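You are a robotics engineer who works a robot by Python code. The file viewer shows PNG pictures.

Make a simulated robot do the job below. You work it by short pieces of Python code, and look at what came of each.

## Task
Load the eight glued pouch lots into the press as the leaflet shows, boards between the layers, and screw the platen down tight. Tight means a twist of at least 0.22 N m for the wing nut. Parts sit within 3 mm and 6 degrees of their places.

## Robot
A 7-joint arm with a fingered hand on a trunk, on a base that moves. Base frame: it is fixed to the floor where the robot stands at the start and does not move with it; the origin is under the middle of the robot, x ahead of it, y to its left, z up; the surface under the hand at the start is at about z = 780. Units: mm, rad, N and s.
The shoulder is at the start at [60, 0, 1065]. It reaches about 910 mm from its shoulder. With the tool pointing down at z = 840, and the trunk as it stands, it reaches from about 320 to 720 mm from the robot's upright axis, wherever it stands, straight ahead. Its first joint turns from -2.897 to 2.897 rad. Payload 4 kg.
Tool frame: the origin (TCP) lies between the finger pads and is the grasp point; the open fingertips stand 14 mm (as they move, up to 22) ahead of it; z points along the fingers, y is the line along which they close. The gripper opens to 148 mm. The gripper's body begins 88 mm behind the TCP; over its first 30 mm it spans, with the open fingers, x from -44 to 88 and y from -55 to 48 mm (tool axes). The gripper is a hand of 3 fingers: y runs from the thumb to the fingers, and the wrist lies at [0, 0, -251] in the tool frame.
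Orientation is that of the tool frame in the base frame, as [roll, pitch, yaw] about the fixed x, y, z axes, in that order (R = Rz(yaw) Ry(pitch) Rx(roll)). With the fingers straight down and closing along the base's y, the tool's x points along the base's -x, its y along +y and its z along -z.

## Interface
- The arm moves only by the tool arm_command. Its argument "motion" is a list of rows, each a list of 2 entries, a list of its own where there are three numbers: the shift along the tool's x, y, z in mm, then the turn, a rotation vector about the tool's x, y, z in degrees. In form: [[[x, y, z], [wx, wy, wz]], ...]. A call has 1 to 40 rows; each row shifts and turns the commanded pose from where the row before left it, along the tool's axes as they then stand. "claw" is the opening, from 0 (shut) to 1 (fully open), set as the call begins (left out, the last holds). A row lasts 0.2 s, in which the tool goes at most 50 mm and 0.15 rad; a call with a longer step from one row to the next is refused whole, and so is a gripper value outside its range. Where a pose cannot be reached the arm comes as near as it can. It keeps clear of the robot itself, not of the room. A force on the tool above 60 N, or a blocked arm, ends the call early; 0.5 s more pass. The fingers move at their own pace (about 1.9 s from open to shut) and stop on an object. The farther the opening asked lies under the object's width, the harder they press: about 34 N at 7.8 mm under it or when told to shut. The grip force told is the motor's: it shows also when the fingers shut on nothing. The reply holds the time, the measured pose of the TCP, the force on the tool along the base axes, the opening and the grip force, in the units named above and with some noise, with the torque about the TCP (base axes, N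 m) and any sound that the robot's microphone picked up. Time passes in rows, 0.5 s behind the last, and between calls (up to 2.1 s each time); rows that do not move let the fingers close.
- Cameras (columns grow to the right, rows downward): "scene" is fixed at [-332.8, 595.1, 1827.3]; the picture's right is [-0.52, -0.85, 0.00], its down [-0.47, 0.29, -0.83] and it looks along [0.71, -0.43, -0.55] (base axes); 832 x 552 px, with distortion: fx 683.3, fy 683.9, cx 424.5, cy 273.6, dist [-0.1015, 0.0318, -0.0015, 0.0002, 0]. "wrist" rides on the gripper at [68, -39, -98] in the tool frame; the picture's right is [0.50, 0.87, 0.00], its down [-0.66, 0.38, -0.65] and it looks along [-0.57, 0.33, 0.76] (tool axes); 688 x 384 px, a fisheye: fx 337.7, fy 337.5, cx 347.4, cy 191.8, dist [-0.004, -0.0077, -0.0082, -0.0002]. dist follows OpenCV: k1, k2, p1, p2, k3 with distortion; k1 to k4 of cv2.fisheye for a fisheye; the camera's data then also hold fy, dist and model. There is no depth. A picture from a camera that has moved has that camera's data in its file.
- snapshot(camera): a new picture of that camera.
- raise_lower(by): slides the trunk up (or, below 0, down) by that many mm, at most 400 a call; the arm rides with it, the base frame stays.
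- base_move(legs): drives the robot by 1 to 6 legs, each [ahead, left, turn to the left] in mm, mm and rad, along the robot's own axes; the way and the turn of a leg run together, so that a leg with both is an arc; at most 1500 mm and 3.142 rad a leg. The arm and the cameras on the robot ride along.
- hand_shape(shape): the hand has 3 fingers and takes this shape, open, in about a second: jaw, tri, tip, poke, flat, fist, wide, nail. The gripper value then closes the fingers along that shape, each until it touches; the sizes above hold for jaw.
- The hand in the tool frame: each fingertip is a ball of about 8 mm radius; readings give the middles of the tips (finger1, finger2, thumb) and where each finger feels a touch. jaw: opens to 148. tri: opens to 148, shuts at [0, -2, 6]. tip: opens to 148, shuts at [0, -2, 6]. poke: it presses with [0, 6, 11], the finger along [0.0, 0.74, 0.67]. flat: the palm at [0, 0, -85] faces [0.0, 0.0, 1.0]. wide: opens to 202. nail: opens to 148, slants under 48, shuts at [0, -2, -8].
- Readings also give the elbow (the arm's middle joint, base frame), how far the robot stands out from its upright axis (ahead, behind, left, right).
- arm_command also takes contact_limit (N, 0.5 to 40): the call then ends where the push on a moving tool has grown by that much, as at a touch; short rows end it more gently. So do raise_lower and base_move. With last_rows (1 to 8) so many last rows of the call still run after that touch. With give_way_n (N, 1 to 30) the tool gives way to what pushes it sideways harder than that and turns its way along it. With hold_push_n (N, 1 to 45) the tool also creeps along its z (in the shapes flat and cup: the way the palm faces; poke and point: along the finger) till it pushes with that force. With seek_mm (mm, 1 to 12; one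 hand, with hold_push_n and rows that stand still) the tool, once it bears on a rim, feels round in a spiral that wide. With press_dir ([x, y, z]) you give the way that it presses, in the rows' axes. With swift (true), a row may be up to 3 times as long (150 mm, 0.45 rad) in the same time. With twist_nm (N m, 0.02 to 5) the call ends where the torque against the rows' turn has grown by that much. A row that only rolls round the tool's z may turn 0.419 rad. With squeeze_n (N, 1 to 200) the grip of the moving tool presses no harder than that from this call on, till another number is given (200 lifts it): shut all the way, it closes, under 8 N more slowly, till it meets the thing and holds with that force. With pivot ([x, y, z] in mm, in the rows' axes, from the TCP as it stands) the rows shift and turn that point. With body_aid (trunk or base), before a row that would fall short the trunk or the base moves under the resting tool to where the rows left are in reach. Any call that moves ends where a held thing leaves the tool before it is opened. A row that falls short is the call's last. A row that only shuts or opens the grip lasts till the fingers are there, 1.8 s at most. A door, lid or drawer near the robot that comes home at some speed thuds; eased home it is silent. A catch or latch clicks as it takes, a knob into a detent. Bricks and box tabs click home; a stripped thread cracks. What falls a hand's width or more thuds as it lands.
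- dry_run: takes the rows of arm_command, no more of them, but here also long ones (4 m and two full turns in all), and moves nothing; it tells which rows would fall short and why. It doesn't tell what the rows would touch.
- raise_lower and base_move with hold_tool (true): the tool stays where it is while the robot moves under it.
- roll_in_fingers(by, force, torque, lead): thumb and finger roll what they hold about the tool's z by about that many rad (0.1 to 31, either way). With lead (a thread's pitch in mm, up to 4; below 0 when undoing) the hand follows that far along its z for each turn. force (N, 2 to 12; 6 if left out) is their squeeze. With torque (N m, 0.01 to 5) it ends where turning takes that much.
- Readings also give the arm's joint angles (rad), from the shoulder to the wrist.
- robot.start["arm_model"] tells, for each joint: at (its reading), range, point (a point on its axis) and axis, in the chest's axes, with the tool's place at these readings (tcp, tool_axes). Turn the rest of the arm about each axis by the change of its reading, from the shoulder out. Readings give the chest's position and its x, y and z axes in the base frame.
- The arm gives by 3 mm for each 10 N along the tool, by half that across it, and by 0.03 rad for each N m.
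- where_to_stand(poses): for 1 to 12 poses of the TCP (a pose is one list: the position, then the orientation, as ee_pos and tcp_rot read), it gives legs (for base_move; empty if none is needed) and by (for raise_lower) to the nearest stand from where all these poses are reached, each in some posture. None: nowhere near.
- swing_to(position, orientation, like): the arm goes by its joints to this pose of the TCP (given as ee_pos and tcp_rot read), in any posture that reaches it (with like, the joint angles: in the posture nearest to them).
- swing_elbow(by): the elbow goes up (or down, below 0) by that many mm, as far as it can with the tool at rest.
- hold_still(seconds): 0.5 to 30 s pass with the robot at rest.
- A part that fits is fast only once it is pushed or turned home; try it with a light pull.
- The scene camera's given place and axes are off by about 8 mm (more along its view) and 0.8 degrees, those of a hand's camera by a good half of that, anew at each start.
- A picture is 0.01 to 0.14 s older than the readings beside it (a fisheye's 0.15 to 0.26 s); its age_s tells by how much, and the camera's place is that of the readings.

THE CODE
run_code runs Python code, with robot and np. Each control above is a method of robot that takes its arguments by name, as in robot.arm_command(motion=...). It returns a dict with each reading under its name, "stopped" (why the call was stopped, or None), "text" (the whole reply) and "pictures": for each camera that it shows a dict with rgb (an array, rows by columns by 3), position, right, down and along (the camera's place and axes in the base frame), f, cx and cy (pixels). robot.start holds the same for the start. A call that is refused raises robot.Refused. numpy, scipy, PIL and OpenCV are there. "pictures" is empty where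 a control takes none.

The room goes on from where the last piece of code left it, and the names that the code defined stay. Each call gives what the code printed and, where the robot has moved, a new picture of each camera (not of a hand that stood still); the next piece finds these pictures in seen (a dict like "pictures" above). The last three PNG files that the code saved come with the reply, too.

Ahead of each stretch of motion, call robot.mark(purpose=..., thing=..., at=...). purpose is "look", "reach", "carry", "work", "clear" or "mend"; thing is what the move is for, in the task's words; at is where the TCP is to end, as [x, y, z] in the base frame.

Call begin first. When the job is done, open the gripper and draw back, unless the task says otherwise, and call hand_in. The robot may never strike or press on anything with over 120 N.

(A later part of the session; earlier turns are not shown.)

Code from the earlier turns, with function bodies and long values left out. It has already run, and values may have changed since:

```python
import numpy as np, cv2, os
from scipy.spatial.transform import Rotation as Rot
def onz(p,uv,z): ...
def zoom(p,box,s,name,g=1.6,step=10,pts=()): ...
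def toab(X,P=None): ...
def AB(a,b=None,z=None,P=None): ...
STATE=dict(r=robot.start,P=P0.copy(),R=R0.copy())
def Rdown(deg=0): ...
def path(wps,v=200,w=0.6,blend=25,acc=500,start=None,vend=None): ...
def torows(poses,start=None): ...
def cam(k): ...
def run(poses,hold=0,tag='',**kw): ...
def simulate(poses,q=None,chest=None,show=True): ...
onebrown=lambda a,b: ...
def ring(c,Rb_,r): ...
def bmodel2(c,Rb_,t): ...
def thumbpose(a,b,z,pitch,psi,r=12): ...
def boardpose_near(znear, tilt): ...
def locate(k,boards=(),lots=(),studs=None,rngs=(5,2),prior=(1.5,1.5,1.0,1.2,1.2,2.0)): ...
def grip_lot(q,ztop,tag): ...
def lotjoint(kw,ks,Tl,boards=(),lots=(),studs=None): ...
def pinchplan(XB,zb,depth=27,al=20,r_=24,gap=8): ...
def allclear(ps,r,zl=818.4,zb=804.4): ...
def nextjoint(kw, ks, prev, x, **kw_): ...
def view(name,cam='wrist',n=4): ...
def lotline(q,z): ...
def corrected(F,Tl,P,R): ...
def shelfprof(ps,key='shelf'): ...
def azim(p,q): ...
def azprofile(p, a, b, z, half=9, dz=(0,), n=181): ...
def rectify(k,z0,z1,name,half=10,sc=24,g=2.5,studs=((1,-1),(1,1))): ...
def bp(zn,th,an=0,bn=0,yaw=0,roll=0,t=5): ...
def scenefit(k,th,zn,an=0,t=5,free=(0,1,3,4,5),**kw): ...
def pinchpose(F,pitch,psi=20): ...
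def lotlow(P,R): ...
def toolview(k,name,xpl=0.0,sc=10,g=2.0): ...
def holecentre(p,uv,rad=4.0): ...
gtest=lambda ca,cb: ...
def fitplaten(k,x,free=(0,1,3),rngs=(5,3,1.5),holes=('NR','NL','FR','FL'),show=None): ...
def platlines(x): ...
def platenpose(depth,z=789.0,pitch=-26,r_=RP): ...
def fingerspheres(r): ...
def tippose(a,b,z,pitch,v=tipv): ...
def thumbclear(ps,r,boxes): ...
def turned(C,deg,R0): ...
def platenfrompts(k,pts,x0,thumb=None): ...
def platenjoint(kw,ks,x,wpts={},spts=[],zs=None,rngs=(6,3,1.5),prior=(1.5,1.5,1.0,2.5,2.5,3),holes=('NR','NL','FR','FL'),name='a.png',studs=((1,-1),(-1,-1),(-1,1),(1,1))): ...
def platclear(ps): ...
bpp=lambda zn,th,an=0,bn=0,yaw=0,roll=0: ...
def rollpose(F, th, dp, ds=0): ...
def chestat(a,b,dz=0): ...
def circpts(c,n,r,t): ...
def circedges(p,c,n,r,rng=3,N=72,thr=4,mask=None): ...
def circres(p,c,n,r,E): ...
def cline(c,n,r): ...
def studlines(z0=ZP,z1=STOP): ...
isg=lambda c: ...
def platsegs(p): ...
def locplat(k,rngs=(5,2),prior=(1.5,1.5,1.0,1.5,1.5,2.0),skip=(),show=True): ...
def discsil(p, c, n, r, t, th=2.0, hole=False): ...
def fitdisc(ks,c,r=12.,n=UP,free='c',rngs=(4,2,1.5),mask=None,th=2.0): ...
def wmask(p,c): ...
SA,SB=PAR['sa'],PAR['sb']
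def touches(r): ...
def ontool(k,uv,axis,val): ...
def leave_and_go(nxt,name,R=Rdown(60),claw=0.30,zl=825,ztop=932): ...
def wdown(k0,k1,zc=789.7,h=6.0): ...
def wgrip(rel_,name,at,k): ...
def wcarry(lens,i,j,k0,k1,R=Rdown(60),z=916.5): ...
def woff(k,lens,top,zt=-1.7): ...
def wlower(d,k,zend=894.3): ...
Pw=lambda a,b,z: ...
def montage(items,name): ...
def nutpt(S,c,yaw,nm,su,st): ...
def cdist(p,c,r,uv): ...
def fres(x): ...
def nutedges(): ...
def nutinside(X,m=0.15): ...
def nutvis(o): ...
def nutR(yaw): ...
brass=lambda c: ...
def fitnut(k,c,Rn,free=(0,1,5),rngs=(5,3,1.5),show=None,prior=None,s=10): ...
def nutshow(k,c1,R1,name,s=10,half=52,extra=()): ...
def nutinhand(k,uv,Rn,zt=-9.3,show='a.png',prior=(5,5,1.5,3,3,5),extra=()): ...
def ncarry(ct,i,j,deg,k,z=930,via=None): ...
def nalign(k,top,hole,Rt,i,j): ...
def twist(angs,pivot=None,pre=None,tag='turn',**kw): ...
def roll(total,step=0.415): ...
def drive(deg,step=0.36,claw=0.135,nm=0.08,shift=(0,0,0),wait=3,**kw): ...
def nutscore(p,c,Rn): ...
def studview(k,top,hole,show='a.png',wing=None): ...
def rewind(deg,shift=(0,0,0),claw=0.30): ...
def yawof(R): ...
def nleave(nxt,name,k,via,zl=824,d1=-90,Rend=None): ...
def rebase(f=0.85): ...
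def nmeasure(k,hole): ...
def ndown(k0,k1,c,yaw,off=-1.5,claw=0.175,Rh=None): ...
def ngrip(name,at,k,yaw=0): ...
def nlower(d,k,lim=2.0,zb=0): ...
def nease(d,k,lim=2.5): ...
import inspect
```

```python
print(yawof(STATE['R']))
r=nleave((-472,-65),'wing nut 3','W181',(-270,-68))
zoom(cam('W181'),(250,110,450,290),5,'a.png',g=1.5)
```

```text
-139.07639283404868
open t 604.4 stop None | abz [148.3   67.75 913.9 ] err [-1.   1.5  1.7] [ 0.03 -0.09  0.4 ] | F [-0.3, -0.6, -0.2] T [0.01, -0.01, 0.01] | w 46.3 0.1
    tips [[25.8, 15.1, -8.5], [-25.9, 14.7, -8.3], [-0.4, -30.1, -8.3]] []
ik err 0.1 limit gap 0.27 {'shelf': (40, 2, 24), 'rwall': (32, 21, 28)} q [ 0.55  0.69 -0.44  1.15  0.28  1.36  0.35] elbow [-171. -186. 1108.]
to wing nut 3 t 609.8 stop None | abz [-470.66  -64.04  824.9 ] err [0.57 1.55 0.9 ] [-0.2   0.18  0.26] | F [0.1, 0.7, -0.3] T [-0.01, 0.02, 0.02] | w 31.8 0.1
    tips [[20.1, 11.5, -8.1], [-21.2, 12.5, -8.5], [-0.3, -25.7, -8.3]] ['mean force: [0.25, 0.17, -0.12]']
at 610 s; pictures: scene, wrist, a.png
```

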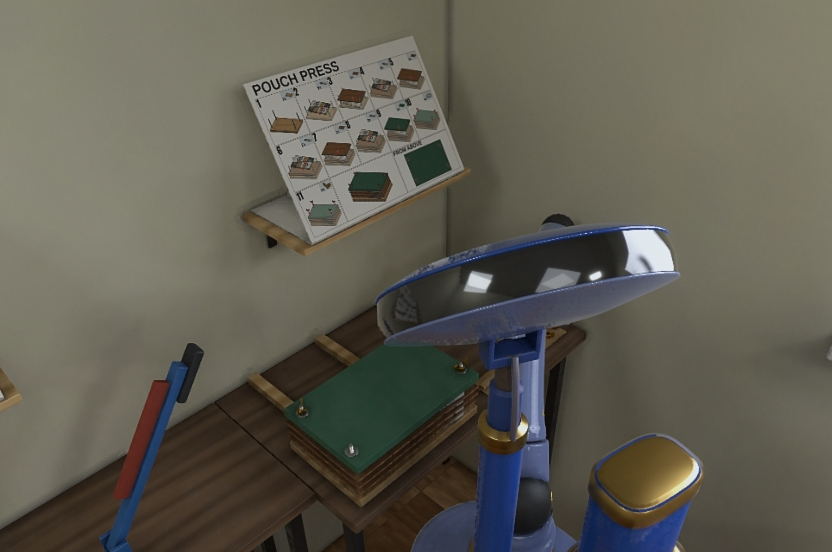

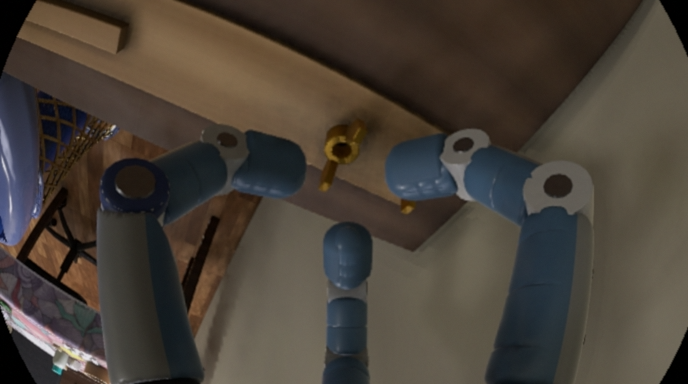

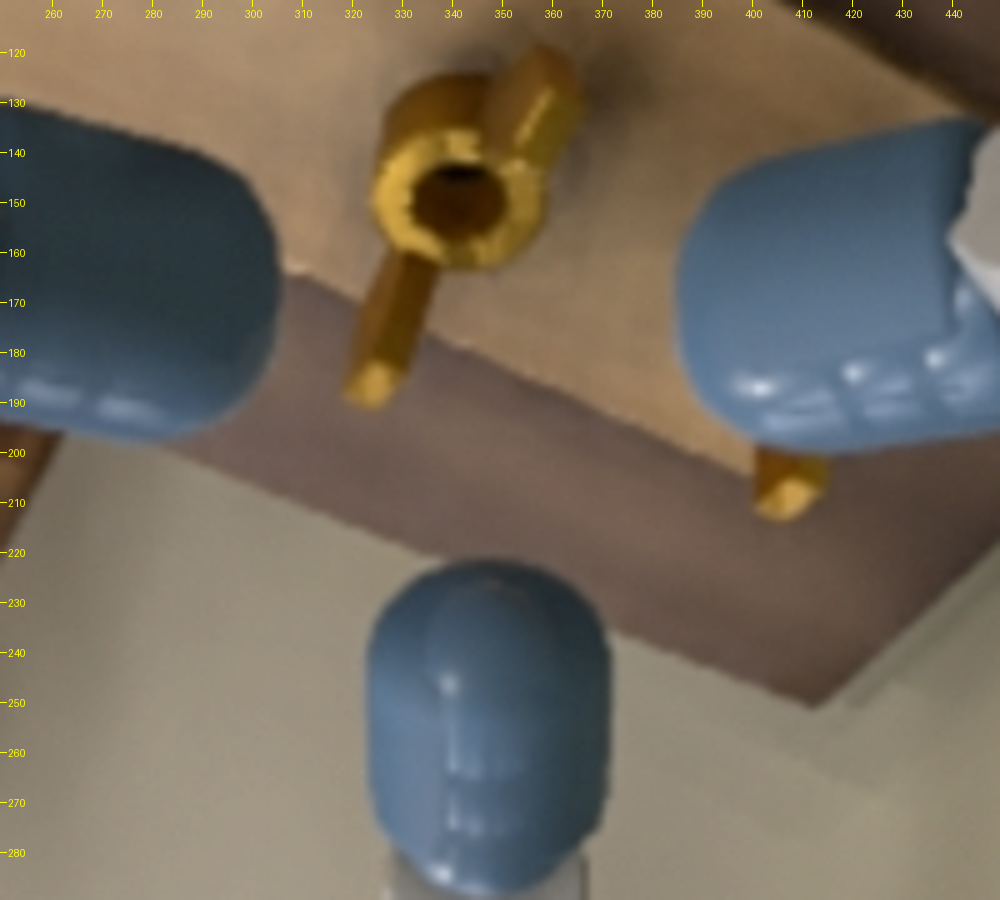

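```python
rebase(0.85)
c,yaw=nmeasure('W181',(341.2,149.5)); print(toab(c),yaw)
p=cam('W181')
for uv in[(412,251),(465,203),(520,148),(600,57)]:
    print(uv,toab(onz(p,uv,780)[0]))
print('wing tip of nut 4',toab(onz(p,(407,208),804.7)[0]))
zoom(p,(380,20,680,320),3,'a.png',g=1.5)
```

```text
nut [-471.49  -68.02  783.82] yaw 0.5 tilt a,b [0. 0.] n 207 res 0.25
[-471.49  -68.02  783.82] 0.4560488799651162
(412, 251) [-555.62 -122.81  780.  ]
(465, 203) [-556.52  -71.38  780.  ]
(520, 148) [-556.78  -24.54  780.  ]
(600, 57) [-557.01   44.04  780.  ]
wing tip of nut 4 [-511.55  -74.6   804.7 ]
at 610 s; pictures: b.png, a.png
```

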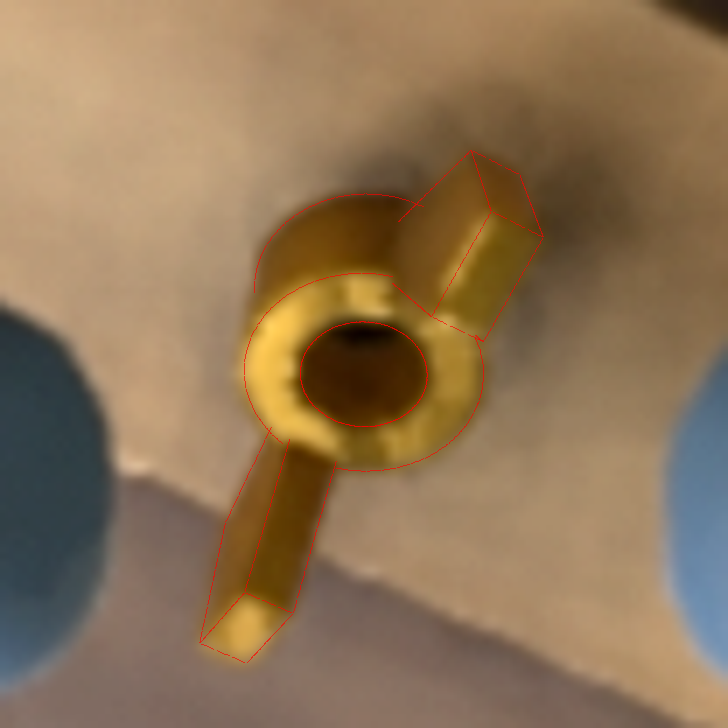

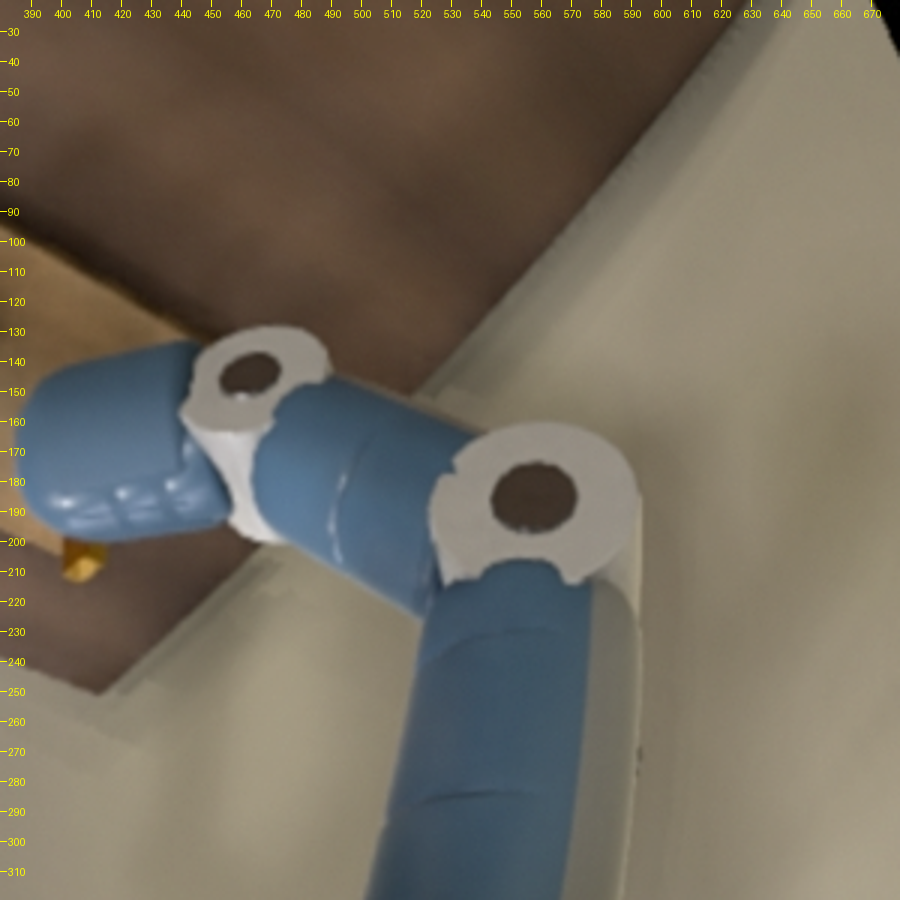

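```python
c1,R1=ndown('W181','W182',c,yaw)
```

```text
rel [ -0.63  -6.46 -40.32] tgt [-472.99  -70.63  824.76]
down t 612.7 stop stopped in row 11: the force on the tool changed by as much as was asked; the commanded pose now lies on the row's line, as far along as the tool got | abz [-472.47  -68.37  785.5 ] err [2.03 1.1  5.5 ] [-0.11  0.27  0.31] | F [0.6, -0.5, 2.2] T [0.03, 0.02, 0.0] | w 26.2 0.0
    tips [[18.2, 11.4, -9.5], [-17.5, 9.3, -8.7], [-0.4, -20.9, -7.3]] ['touch: [-, [-15.6, 9.1, 0.6], [-0.1, -20.7, 0.1]]', "stopped in row 11: the force on the tool changed by as much as was asked; the commanded pose now lies on the row's line, as far along as the tool got"]
nut [-472.09  -68.58  786.05] yaw 0.7 tilt a,b [0. 0.] n 192 res 0.33
rel [ 1.31 -0.32  0.83] tool [-473.4   -68.25  785.22]
at 613 s; pictures: scene, wrist, a.png
```

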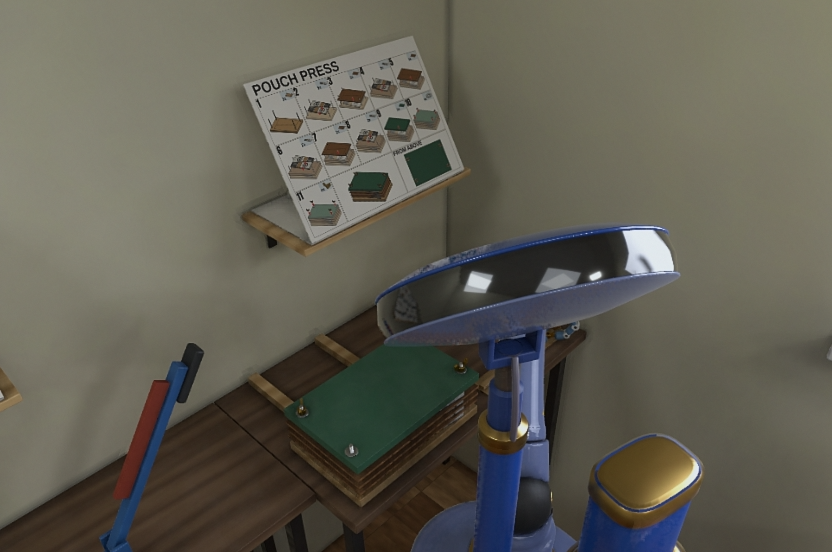

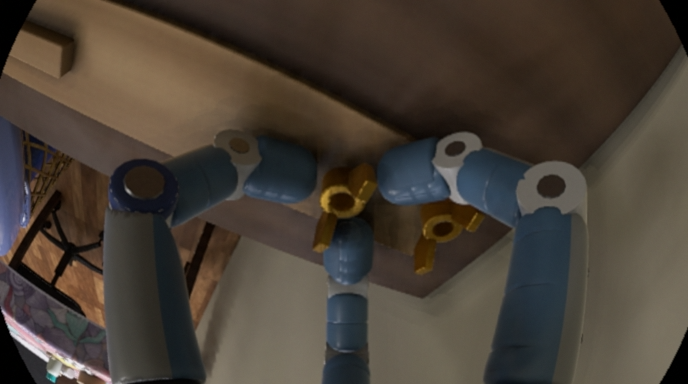

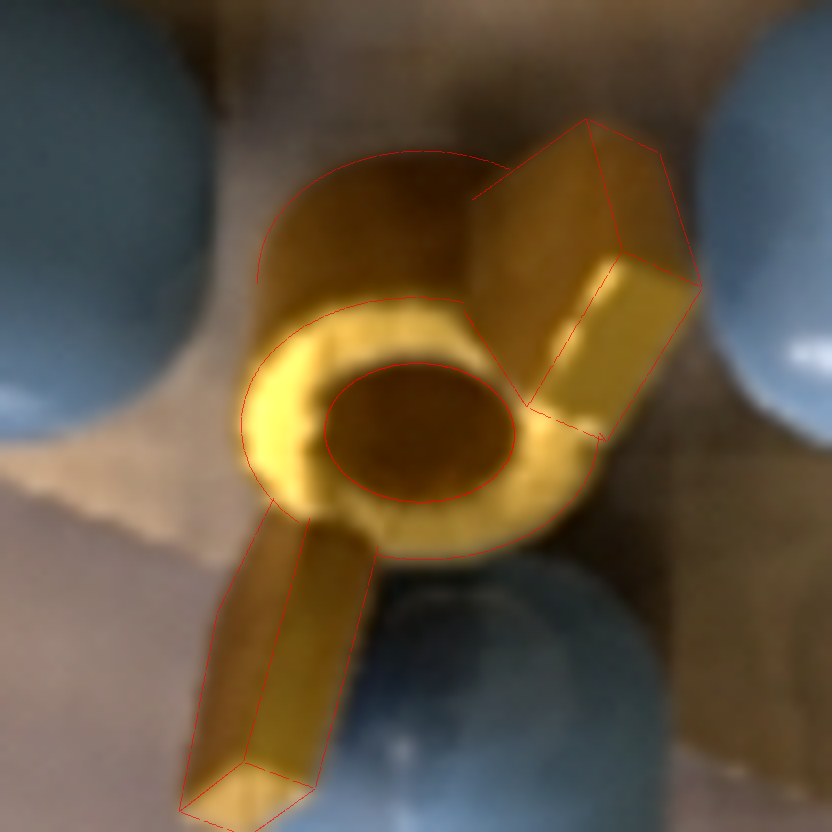

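```python
ct,Rt=ngrip('wing nut 3',AB(SA,-SB,900),'W183')
```

```text
close t 614.6 stop None | abz [-472.17  -69.44  784.2 ] err [-1.1  0.  -1.3] [0. 0. 0.] | F [-0.3, 0.6, 2.4] T [0.0, 0.0, -0.02] | w 13.5 6.7
    tips [[10.4, 6.1, -8.7], [-10.3, 7.1, -9.2], [-0.1, -14.5, -8.3]] ['mean force: [0.15, 0.07, 2.22]', 'touch: [[4.5, 2.1, -9.1], [-7.5, 4.0, -7.3], [-0.4, -10.9, -7.8]]']
lift t 616.0 stop None | abz [-472.67  -69.88  816.6 ] err [-0.3 -0.6 -1.6] [-0.    0.   -0.11] | F [-0.9, 0.1, -0.5] T [0.0, -0.01, 0.0] | w 12.6 6.9
    tips [[10.4, 6.1, -8.7], [-12.0, 7.6, -9.0], [-0.1, -14.5, -8.3]] ['touch: [[4.7, 3.4, -8.0], [-8.5, 3.6, -8.6], [-2.0, -10.1, -8.5]]']
nut [-476.57  -82.07  802.98] yaw -1.2 tilt a,b [ 3.9 10. ] n 108 res 0.37
  base in tool [-12.9    4.83  13.18] axis in tool (deg) [ 9.71 -3.71] wing dir 2.0
at 616 s; pictures: scene, wrist, a.png
```

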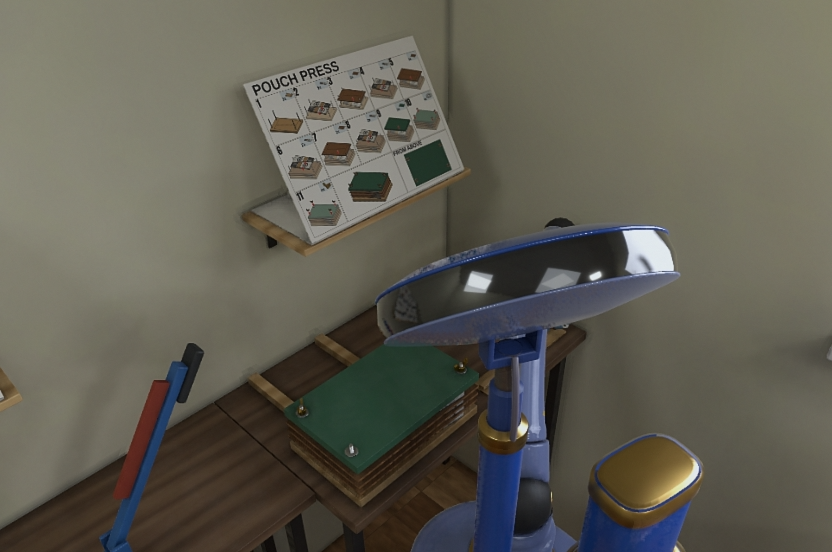

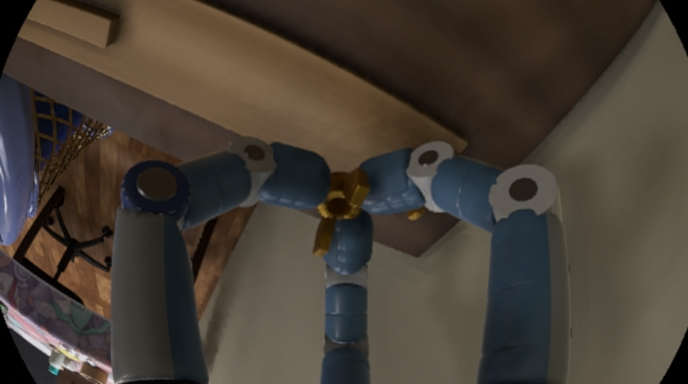

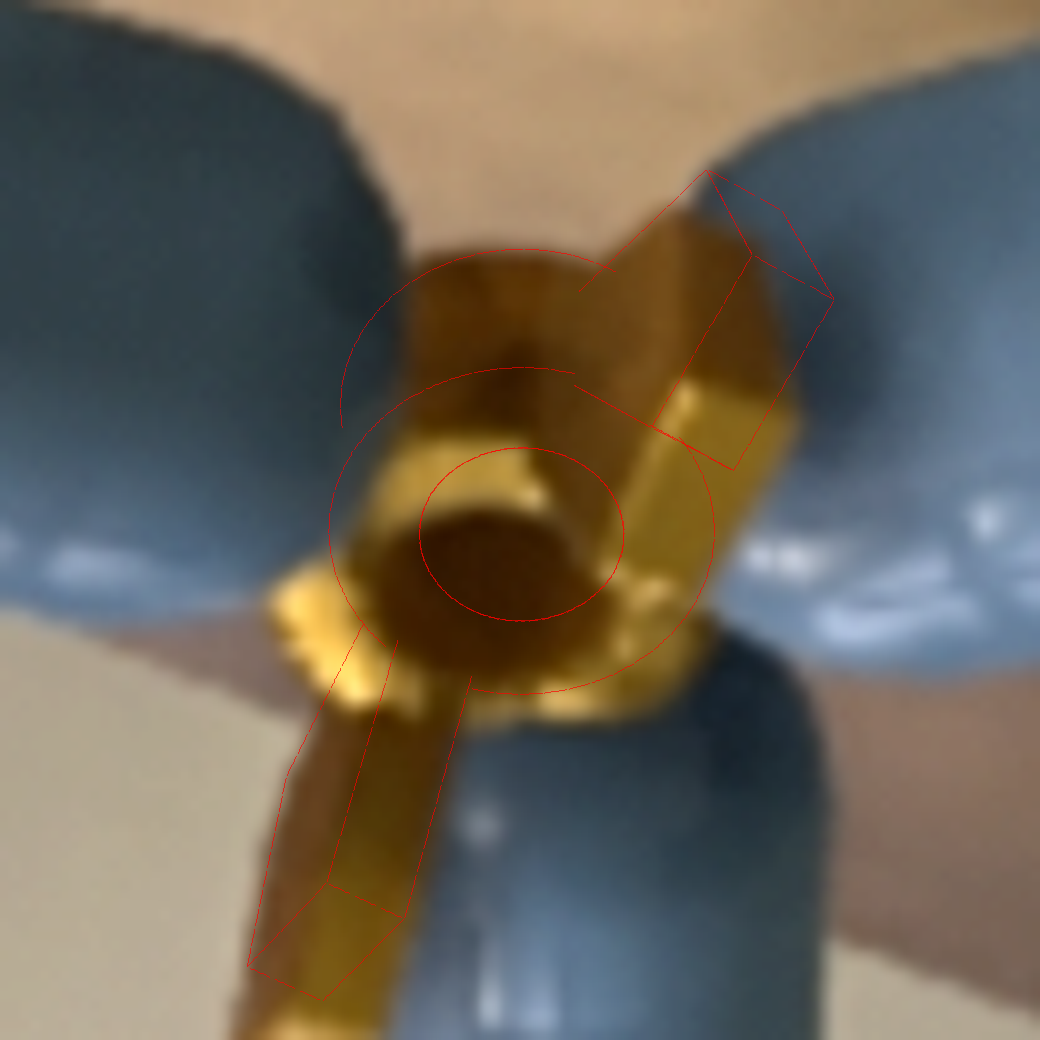

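```python
zoom(cam('W183'),(290,140,400,270),8,'b.png',g=1.7)
ct,Rt=nutinhand('W183',(339.5,206),nutR(-4))
```

```text
nut [-470.5   -72.18  816.82] yaw -7.2 tilt a,b [ 0.8 -0.7] n 107 res 0.33
  base in tool [-3.01 -1.1  -0.71] axis in tool (deg) [-0.95 -0.79] wing dir 7.9
at 616 s; pictures: b.png, a.png
```

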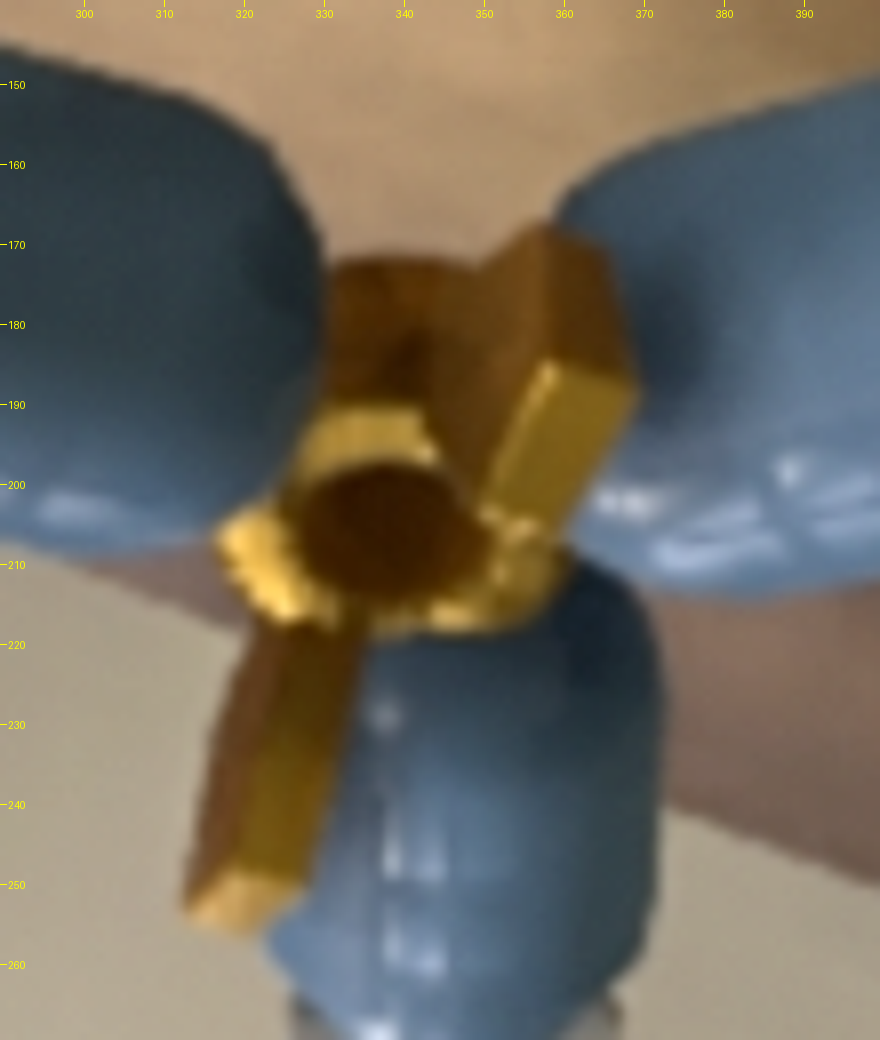

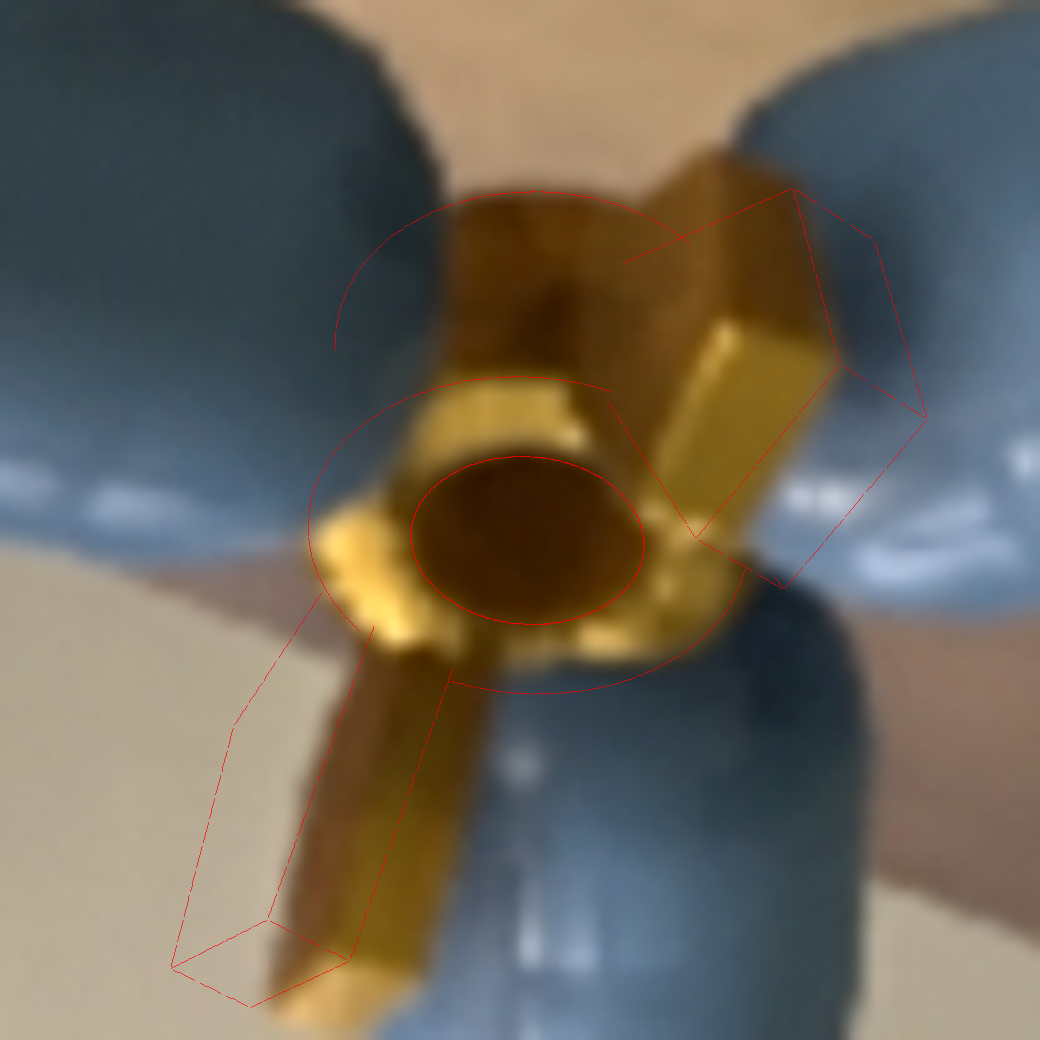

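```python
ct,Rt=nutinhand('W183',(338.7,206),nutR(5))
```

```text
nut [-470.6   -71.78  817.14] yaw 4.8 tilt a,b [ 1.4 -1. ] n 175 res 0.28
  base in tool [-2.61 -0.99 -1.03] axis in tool (deg) [-1.27 -1.39] wing dir -4.1
at 616 s; pictures: a.png
```

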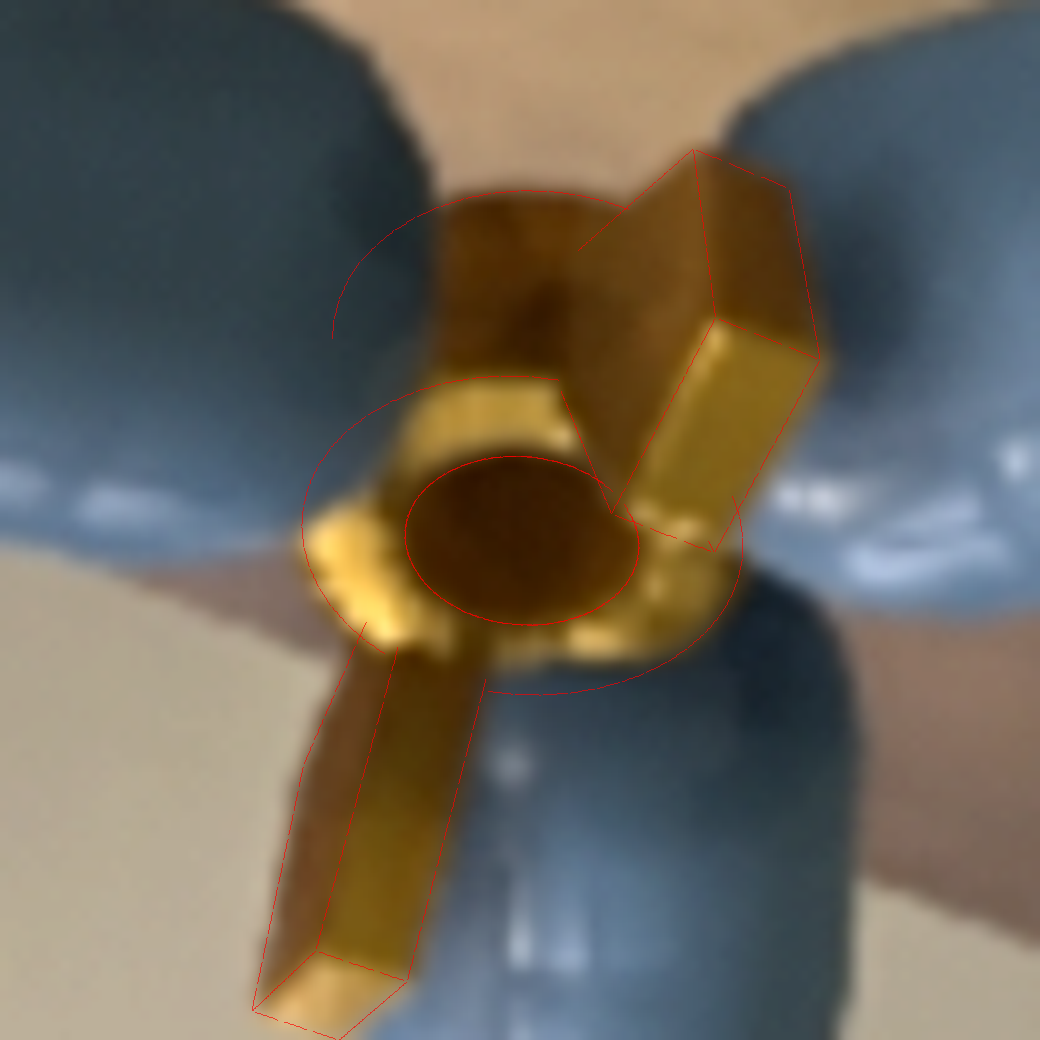

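```python
def ncarry_ps(ct,i,j,deg,z=930,via=(-300,-70),mid=None):
    a0=toab(STATE['P']); Rf=Rdown(deg); Pn=lambda z:AB(i*SA,j*SB,z)-(Rf@ct)*[1,1,0]
    d0=np.degrees(Rot.from_matrix(STATE['R']@Rdown(0).T).as_rotvec()[2]); f=lambda s:Rdown(d0+s*(deg-d0))
    m=0.5*(AB(via[0],via[1],938)+Pn(938)) if mid is None else AB(mid[0],mid[1],938)
    return path([(AB(a0[0]+10,a0[1],855),f(0.1)),(AB(via[0],via[1],930),f(0.38)),(m,f(0.66)),(Pn(938),f(0.94)),(Pn(z),Rf)],v=150,w=0.71,blend=14)
for deg in(180,190):
    ps=ncarry_ps(ct,1,-1,deg,via=(-300,-45),mid=(-70,-15)); simulate(ps); print(len(ps))
print(robot.dry_run(motion=torows(ps))['text'][:800] if len(ps)<=40 else 'long')
```

```text
ik err 0.1 limit gap 0.2 {'rwall': (33, 0, 28)} q [-0.18 -0.21  0.45  1.95  0.09  1.38 -2.8 ] elbow [  32. -375. 1205.]
35
ik err 0.1 limit gap 0.03 {'rwall': (33, 0, 28)} q [-0.17 -0.21  0.46  1.95  0.09  1.38 -2.97] elbow [  32. -375. 1205.]
36
every row is in reach
fingertips at the last pose, as now bent (base frame): [[442.0, 270.0, 938.0], [432.0, 289.0, 938.0], [457.0, 288.0, 938.0]]
at 616 s; pictures: scene, wrist
```

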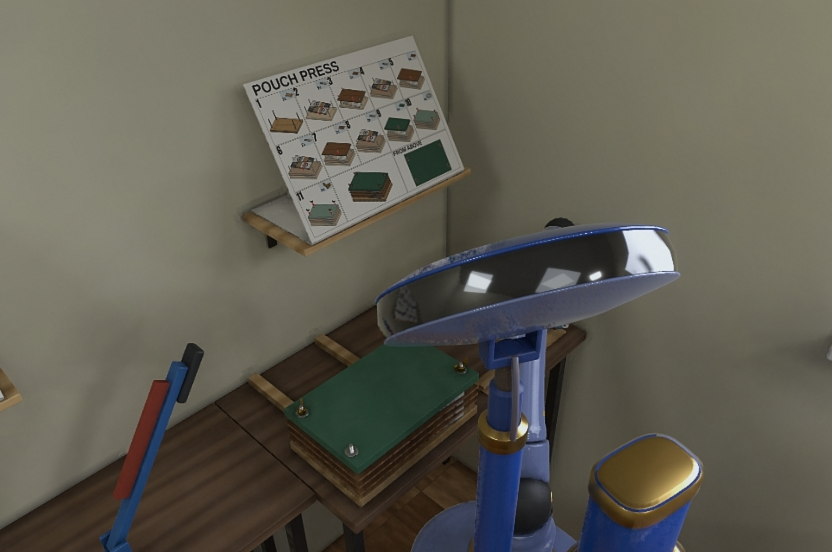

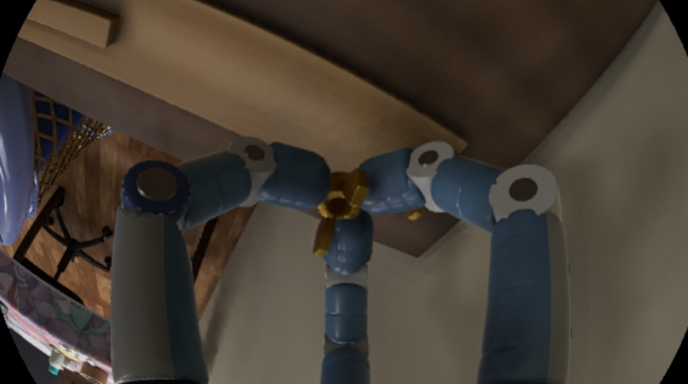

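```python
ps=ncarry_ps(ct,1,-1,178,via=(-300,-45),mid=(-70,-15))
r=run(ps,hold=3,tag='over'); print(r['joint angles'])
view('W184'); zoom(cam('W184'),(290,110,400,250),8,'a.png',g=1.6)
```

```text
over t 623.7 stop None | abz [144.19 -70.23 929.4 ] err [ 0.76  0.23 -0.6 ] [ 0.35 -0.48 -0.16] | F [-1.1, -0.7, 0.1] T [0.01, 0.01, 0.01] | w 13.2 6.7
    tips [[9.9, 6.5, -9.1], [-12.1, 6.3, -8.6], [-0.1, -14.5, -8.3]] ['mean force: [-0.01, 0.27, -0.31]', 'touch: [[5.3, 2.9, -9.2], [-8.8, 2.7, -9.5], [-2.0, -10.3, -8.3]]']
[-0.223, -0.211, 0.414, 1.957, 0.086, 1.37, -2.754]
at 624 s; pictures: scene, wrist, a.png
```

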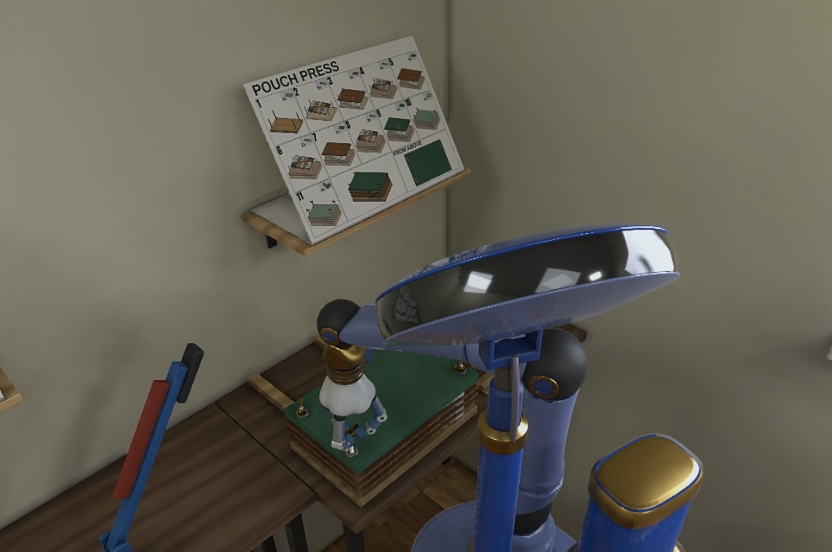

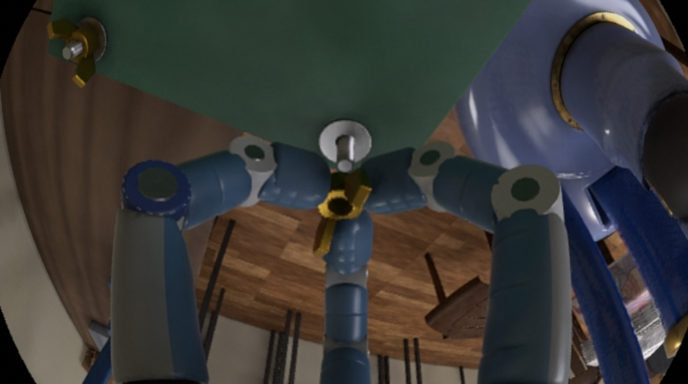

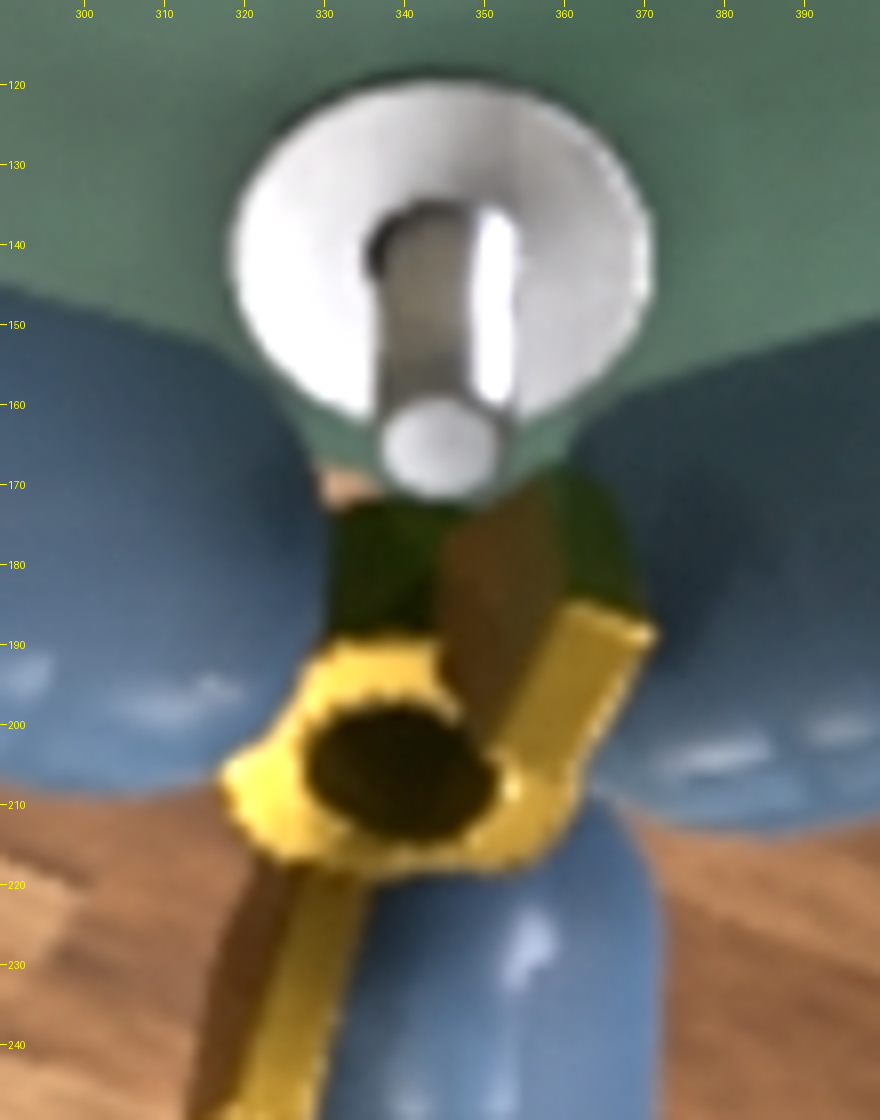

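```python
ct,Rt=nalign('W184',(344.4,165.7),(339.8,205.8),Rt,1,-1)
```

```text
disc [148.79 -71.11 893.99] r 12.0 tilt [0. 0.] res 0.15 56
nut [144.89 -68.67 931.1 ] yaw -89.1 tilt a,b [1.1 0.3] n 149 res 0.3
  base in tool [-1.88 -1.1  -1.56] axis in tool (deg) [-1.31 -0.76] wing dir -3.1
tool [143.06 -69.82 929.52] reading z 929.4 washer says tool z 929.9323656501081
  tool z 929.5 stud-nut ab [  3.46  -2.53 -19.3 ] tool xy [-3.3   2.82]
  tool z 929.4 stud-nut ab [  3.38  -2.49 -19.18] tool xy [-3.22  2.78]
  tool z 929.9 stud-nut ab [  3.74  -2.66 -19.71] tool xy [-3.57  2.97]
at 624 s; pictures: b.png
```

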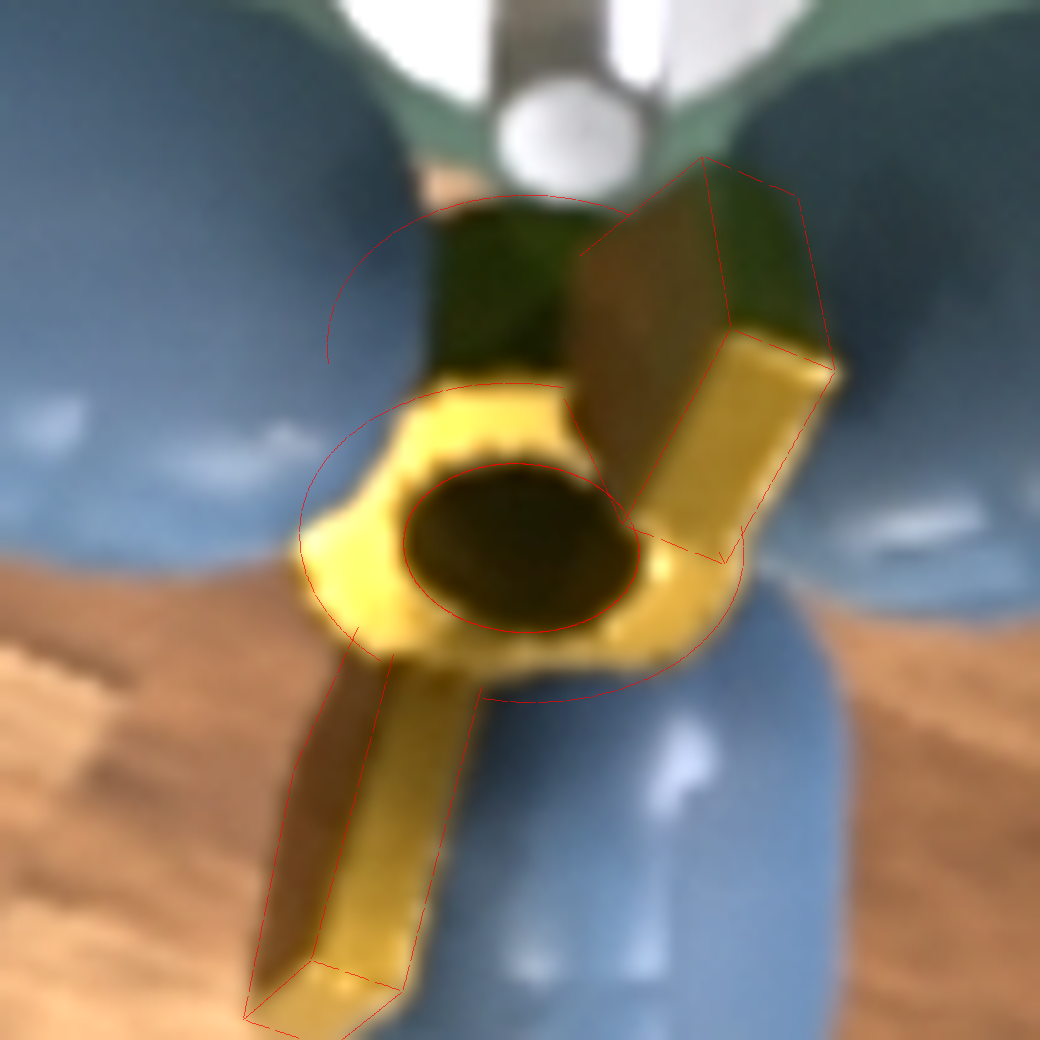

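```python
r=nlower((3.1,-2.3),'W185',zb=-1.0)
```

```text
down t 626.8 stop stopped in row 13: the force on the tool changed by as much as was asked; the commanded pose now lies on the row's line, as far along as the tool got | abz [147.02 -72.56 897.7 ] err [ 0.81 -0.05  3.7 ] [ 0.35 -0.48 -0.16] | F [0.1, -0.3, 0.7] T [0.0, -0.03, 0.01] | w 13.6 7.0
    tips [[11.1, 5.7, -8.8], [-10.1, 6.4, -8.4], [-0.1, -14.5, -8.3]] ['touch: [[6.4, 3.6, -9.2], [-7.8, 3.4, -8.7], [-0.5, -10.3, -8.2]]', "stopped in row 13: the force on the tool changed by as much as was asked; the commanded pose now lies on the row's line, as far along as the tool got"]
at 627 s; pictures: scene, wrist, a.png
```

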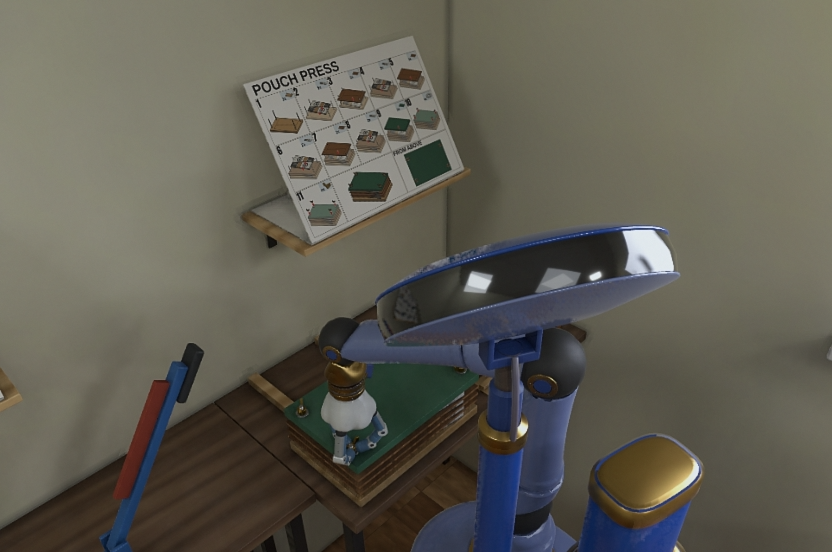

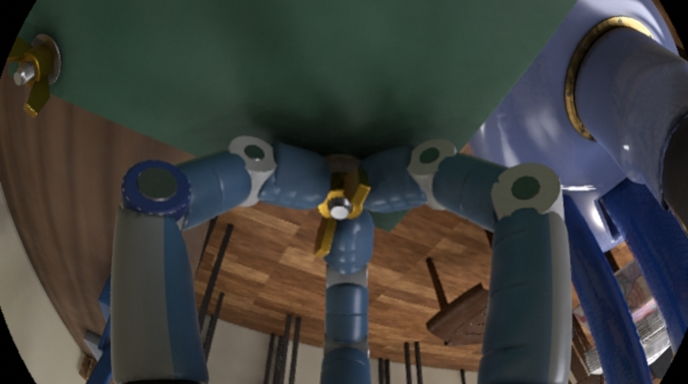

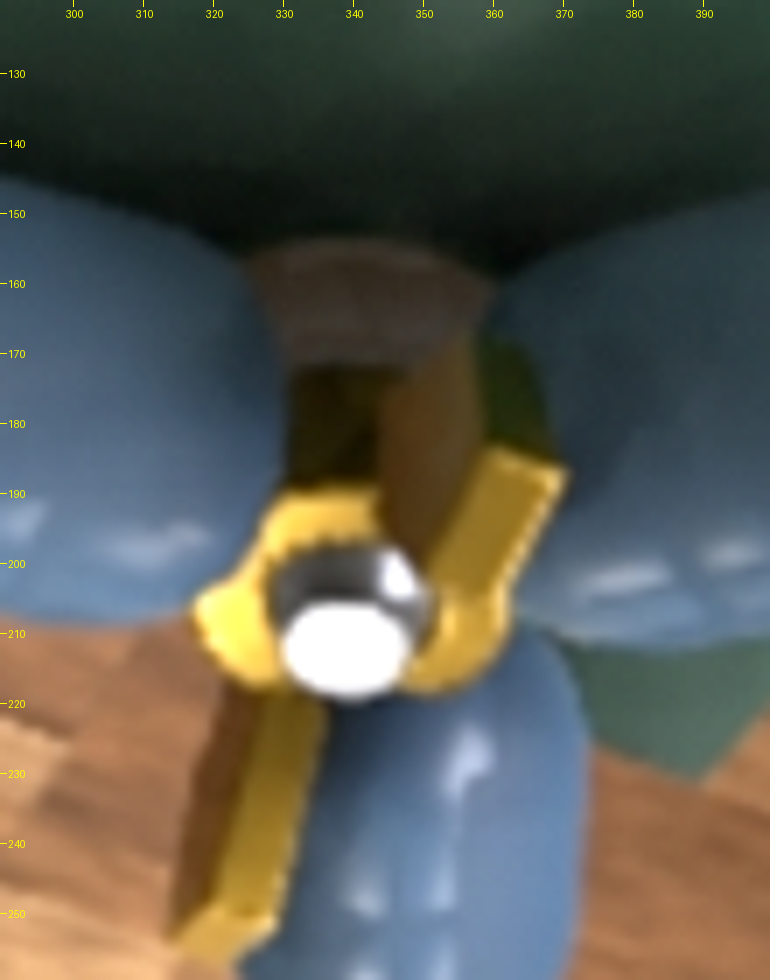

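```python
robot.mark(purpose='work',thing='wing nut 3',at=[float(v) for v in AB(148,-72,895)])
r=twist(roll(5.55,0.33),pivot=(-2.2,-0.9),hold_push_n=1.5,twist_nm=0.15)
view('W186'); zoom(cam('W186'),(290,120,400,260),7,'a.png',g=1.6)
```

```text
turn t 630.4 stop stopped in row 16: the arm was blocked (arm near the robot's body); the commanded pose is now the measured one | abz [147.15 -68.9  896.6 ] err [0. 0. 0.] [0. 0. 0.] | F [-0.3, -2.8, 1.2] T [0.03, -0.04, -0.03] | w 13.6 6.9
    turned 4.22 q7 1.482 tips [[10.6, 8.1, -8.6], [-11.9, 6.8, -8.7], [-0.1, -14.5, -8.3]] ['touch: [[6.4, 4.0, -9.1], [-7.8, 4.1, -8.6], [-1.3, -8.4, -9.1]]', 'stops so far: 1', "stopped in row 16: the arm was blocked (arm near the robot's body); the commanded pose is now the measured one"]
at 630 s; pictures: scene, wrist, a.png
```

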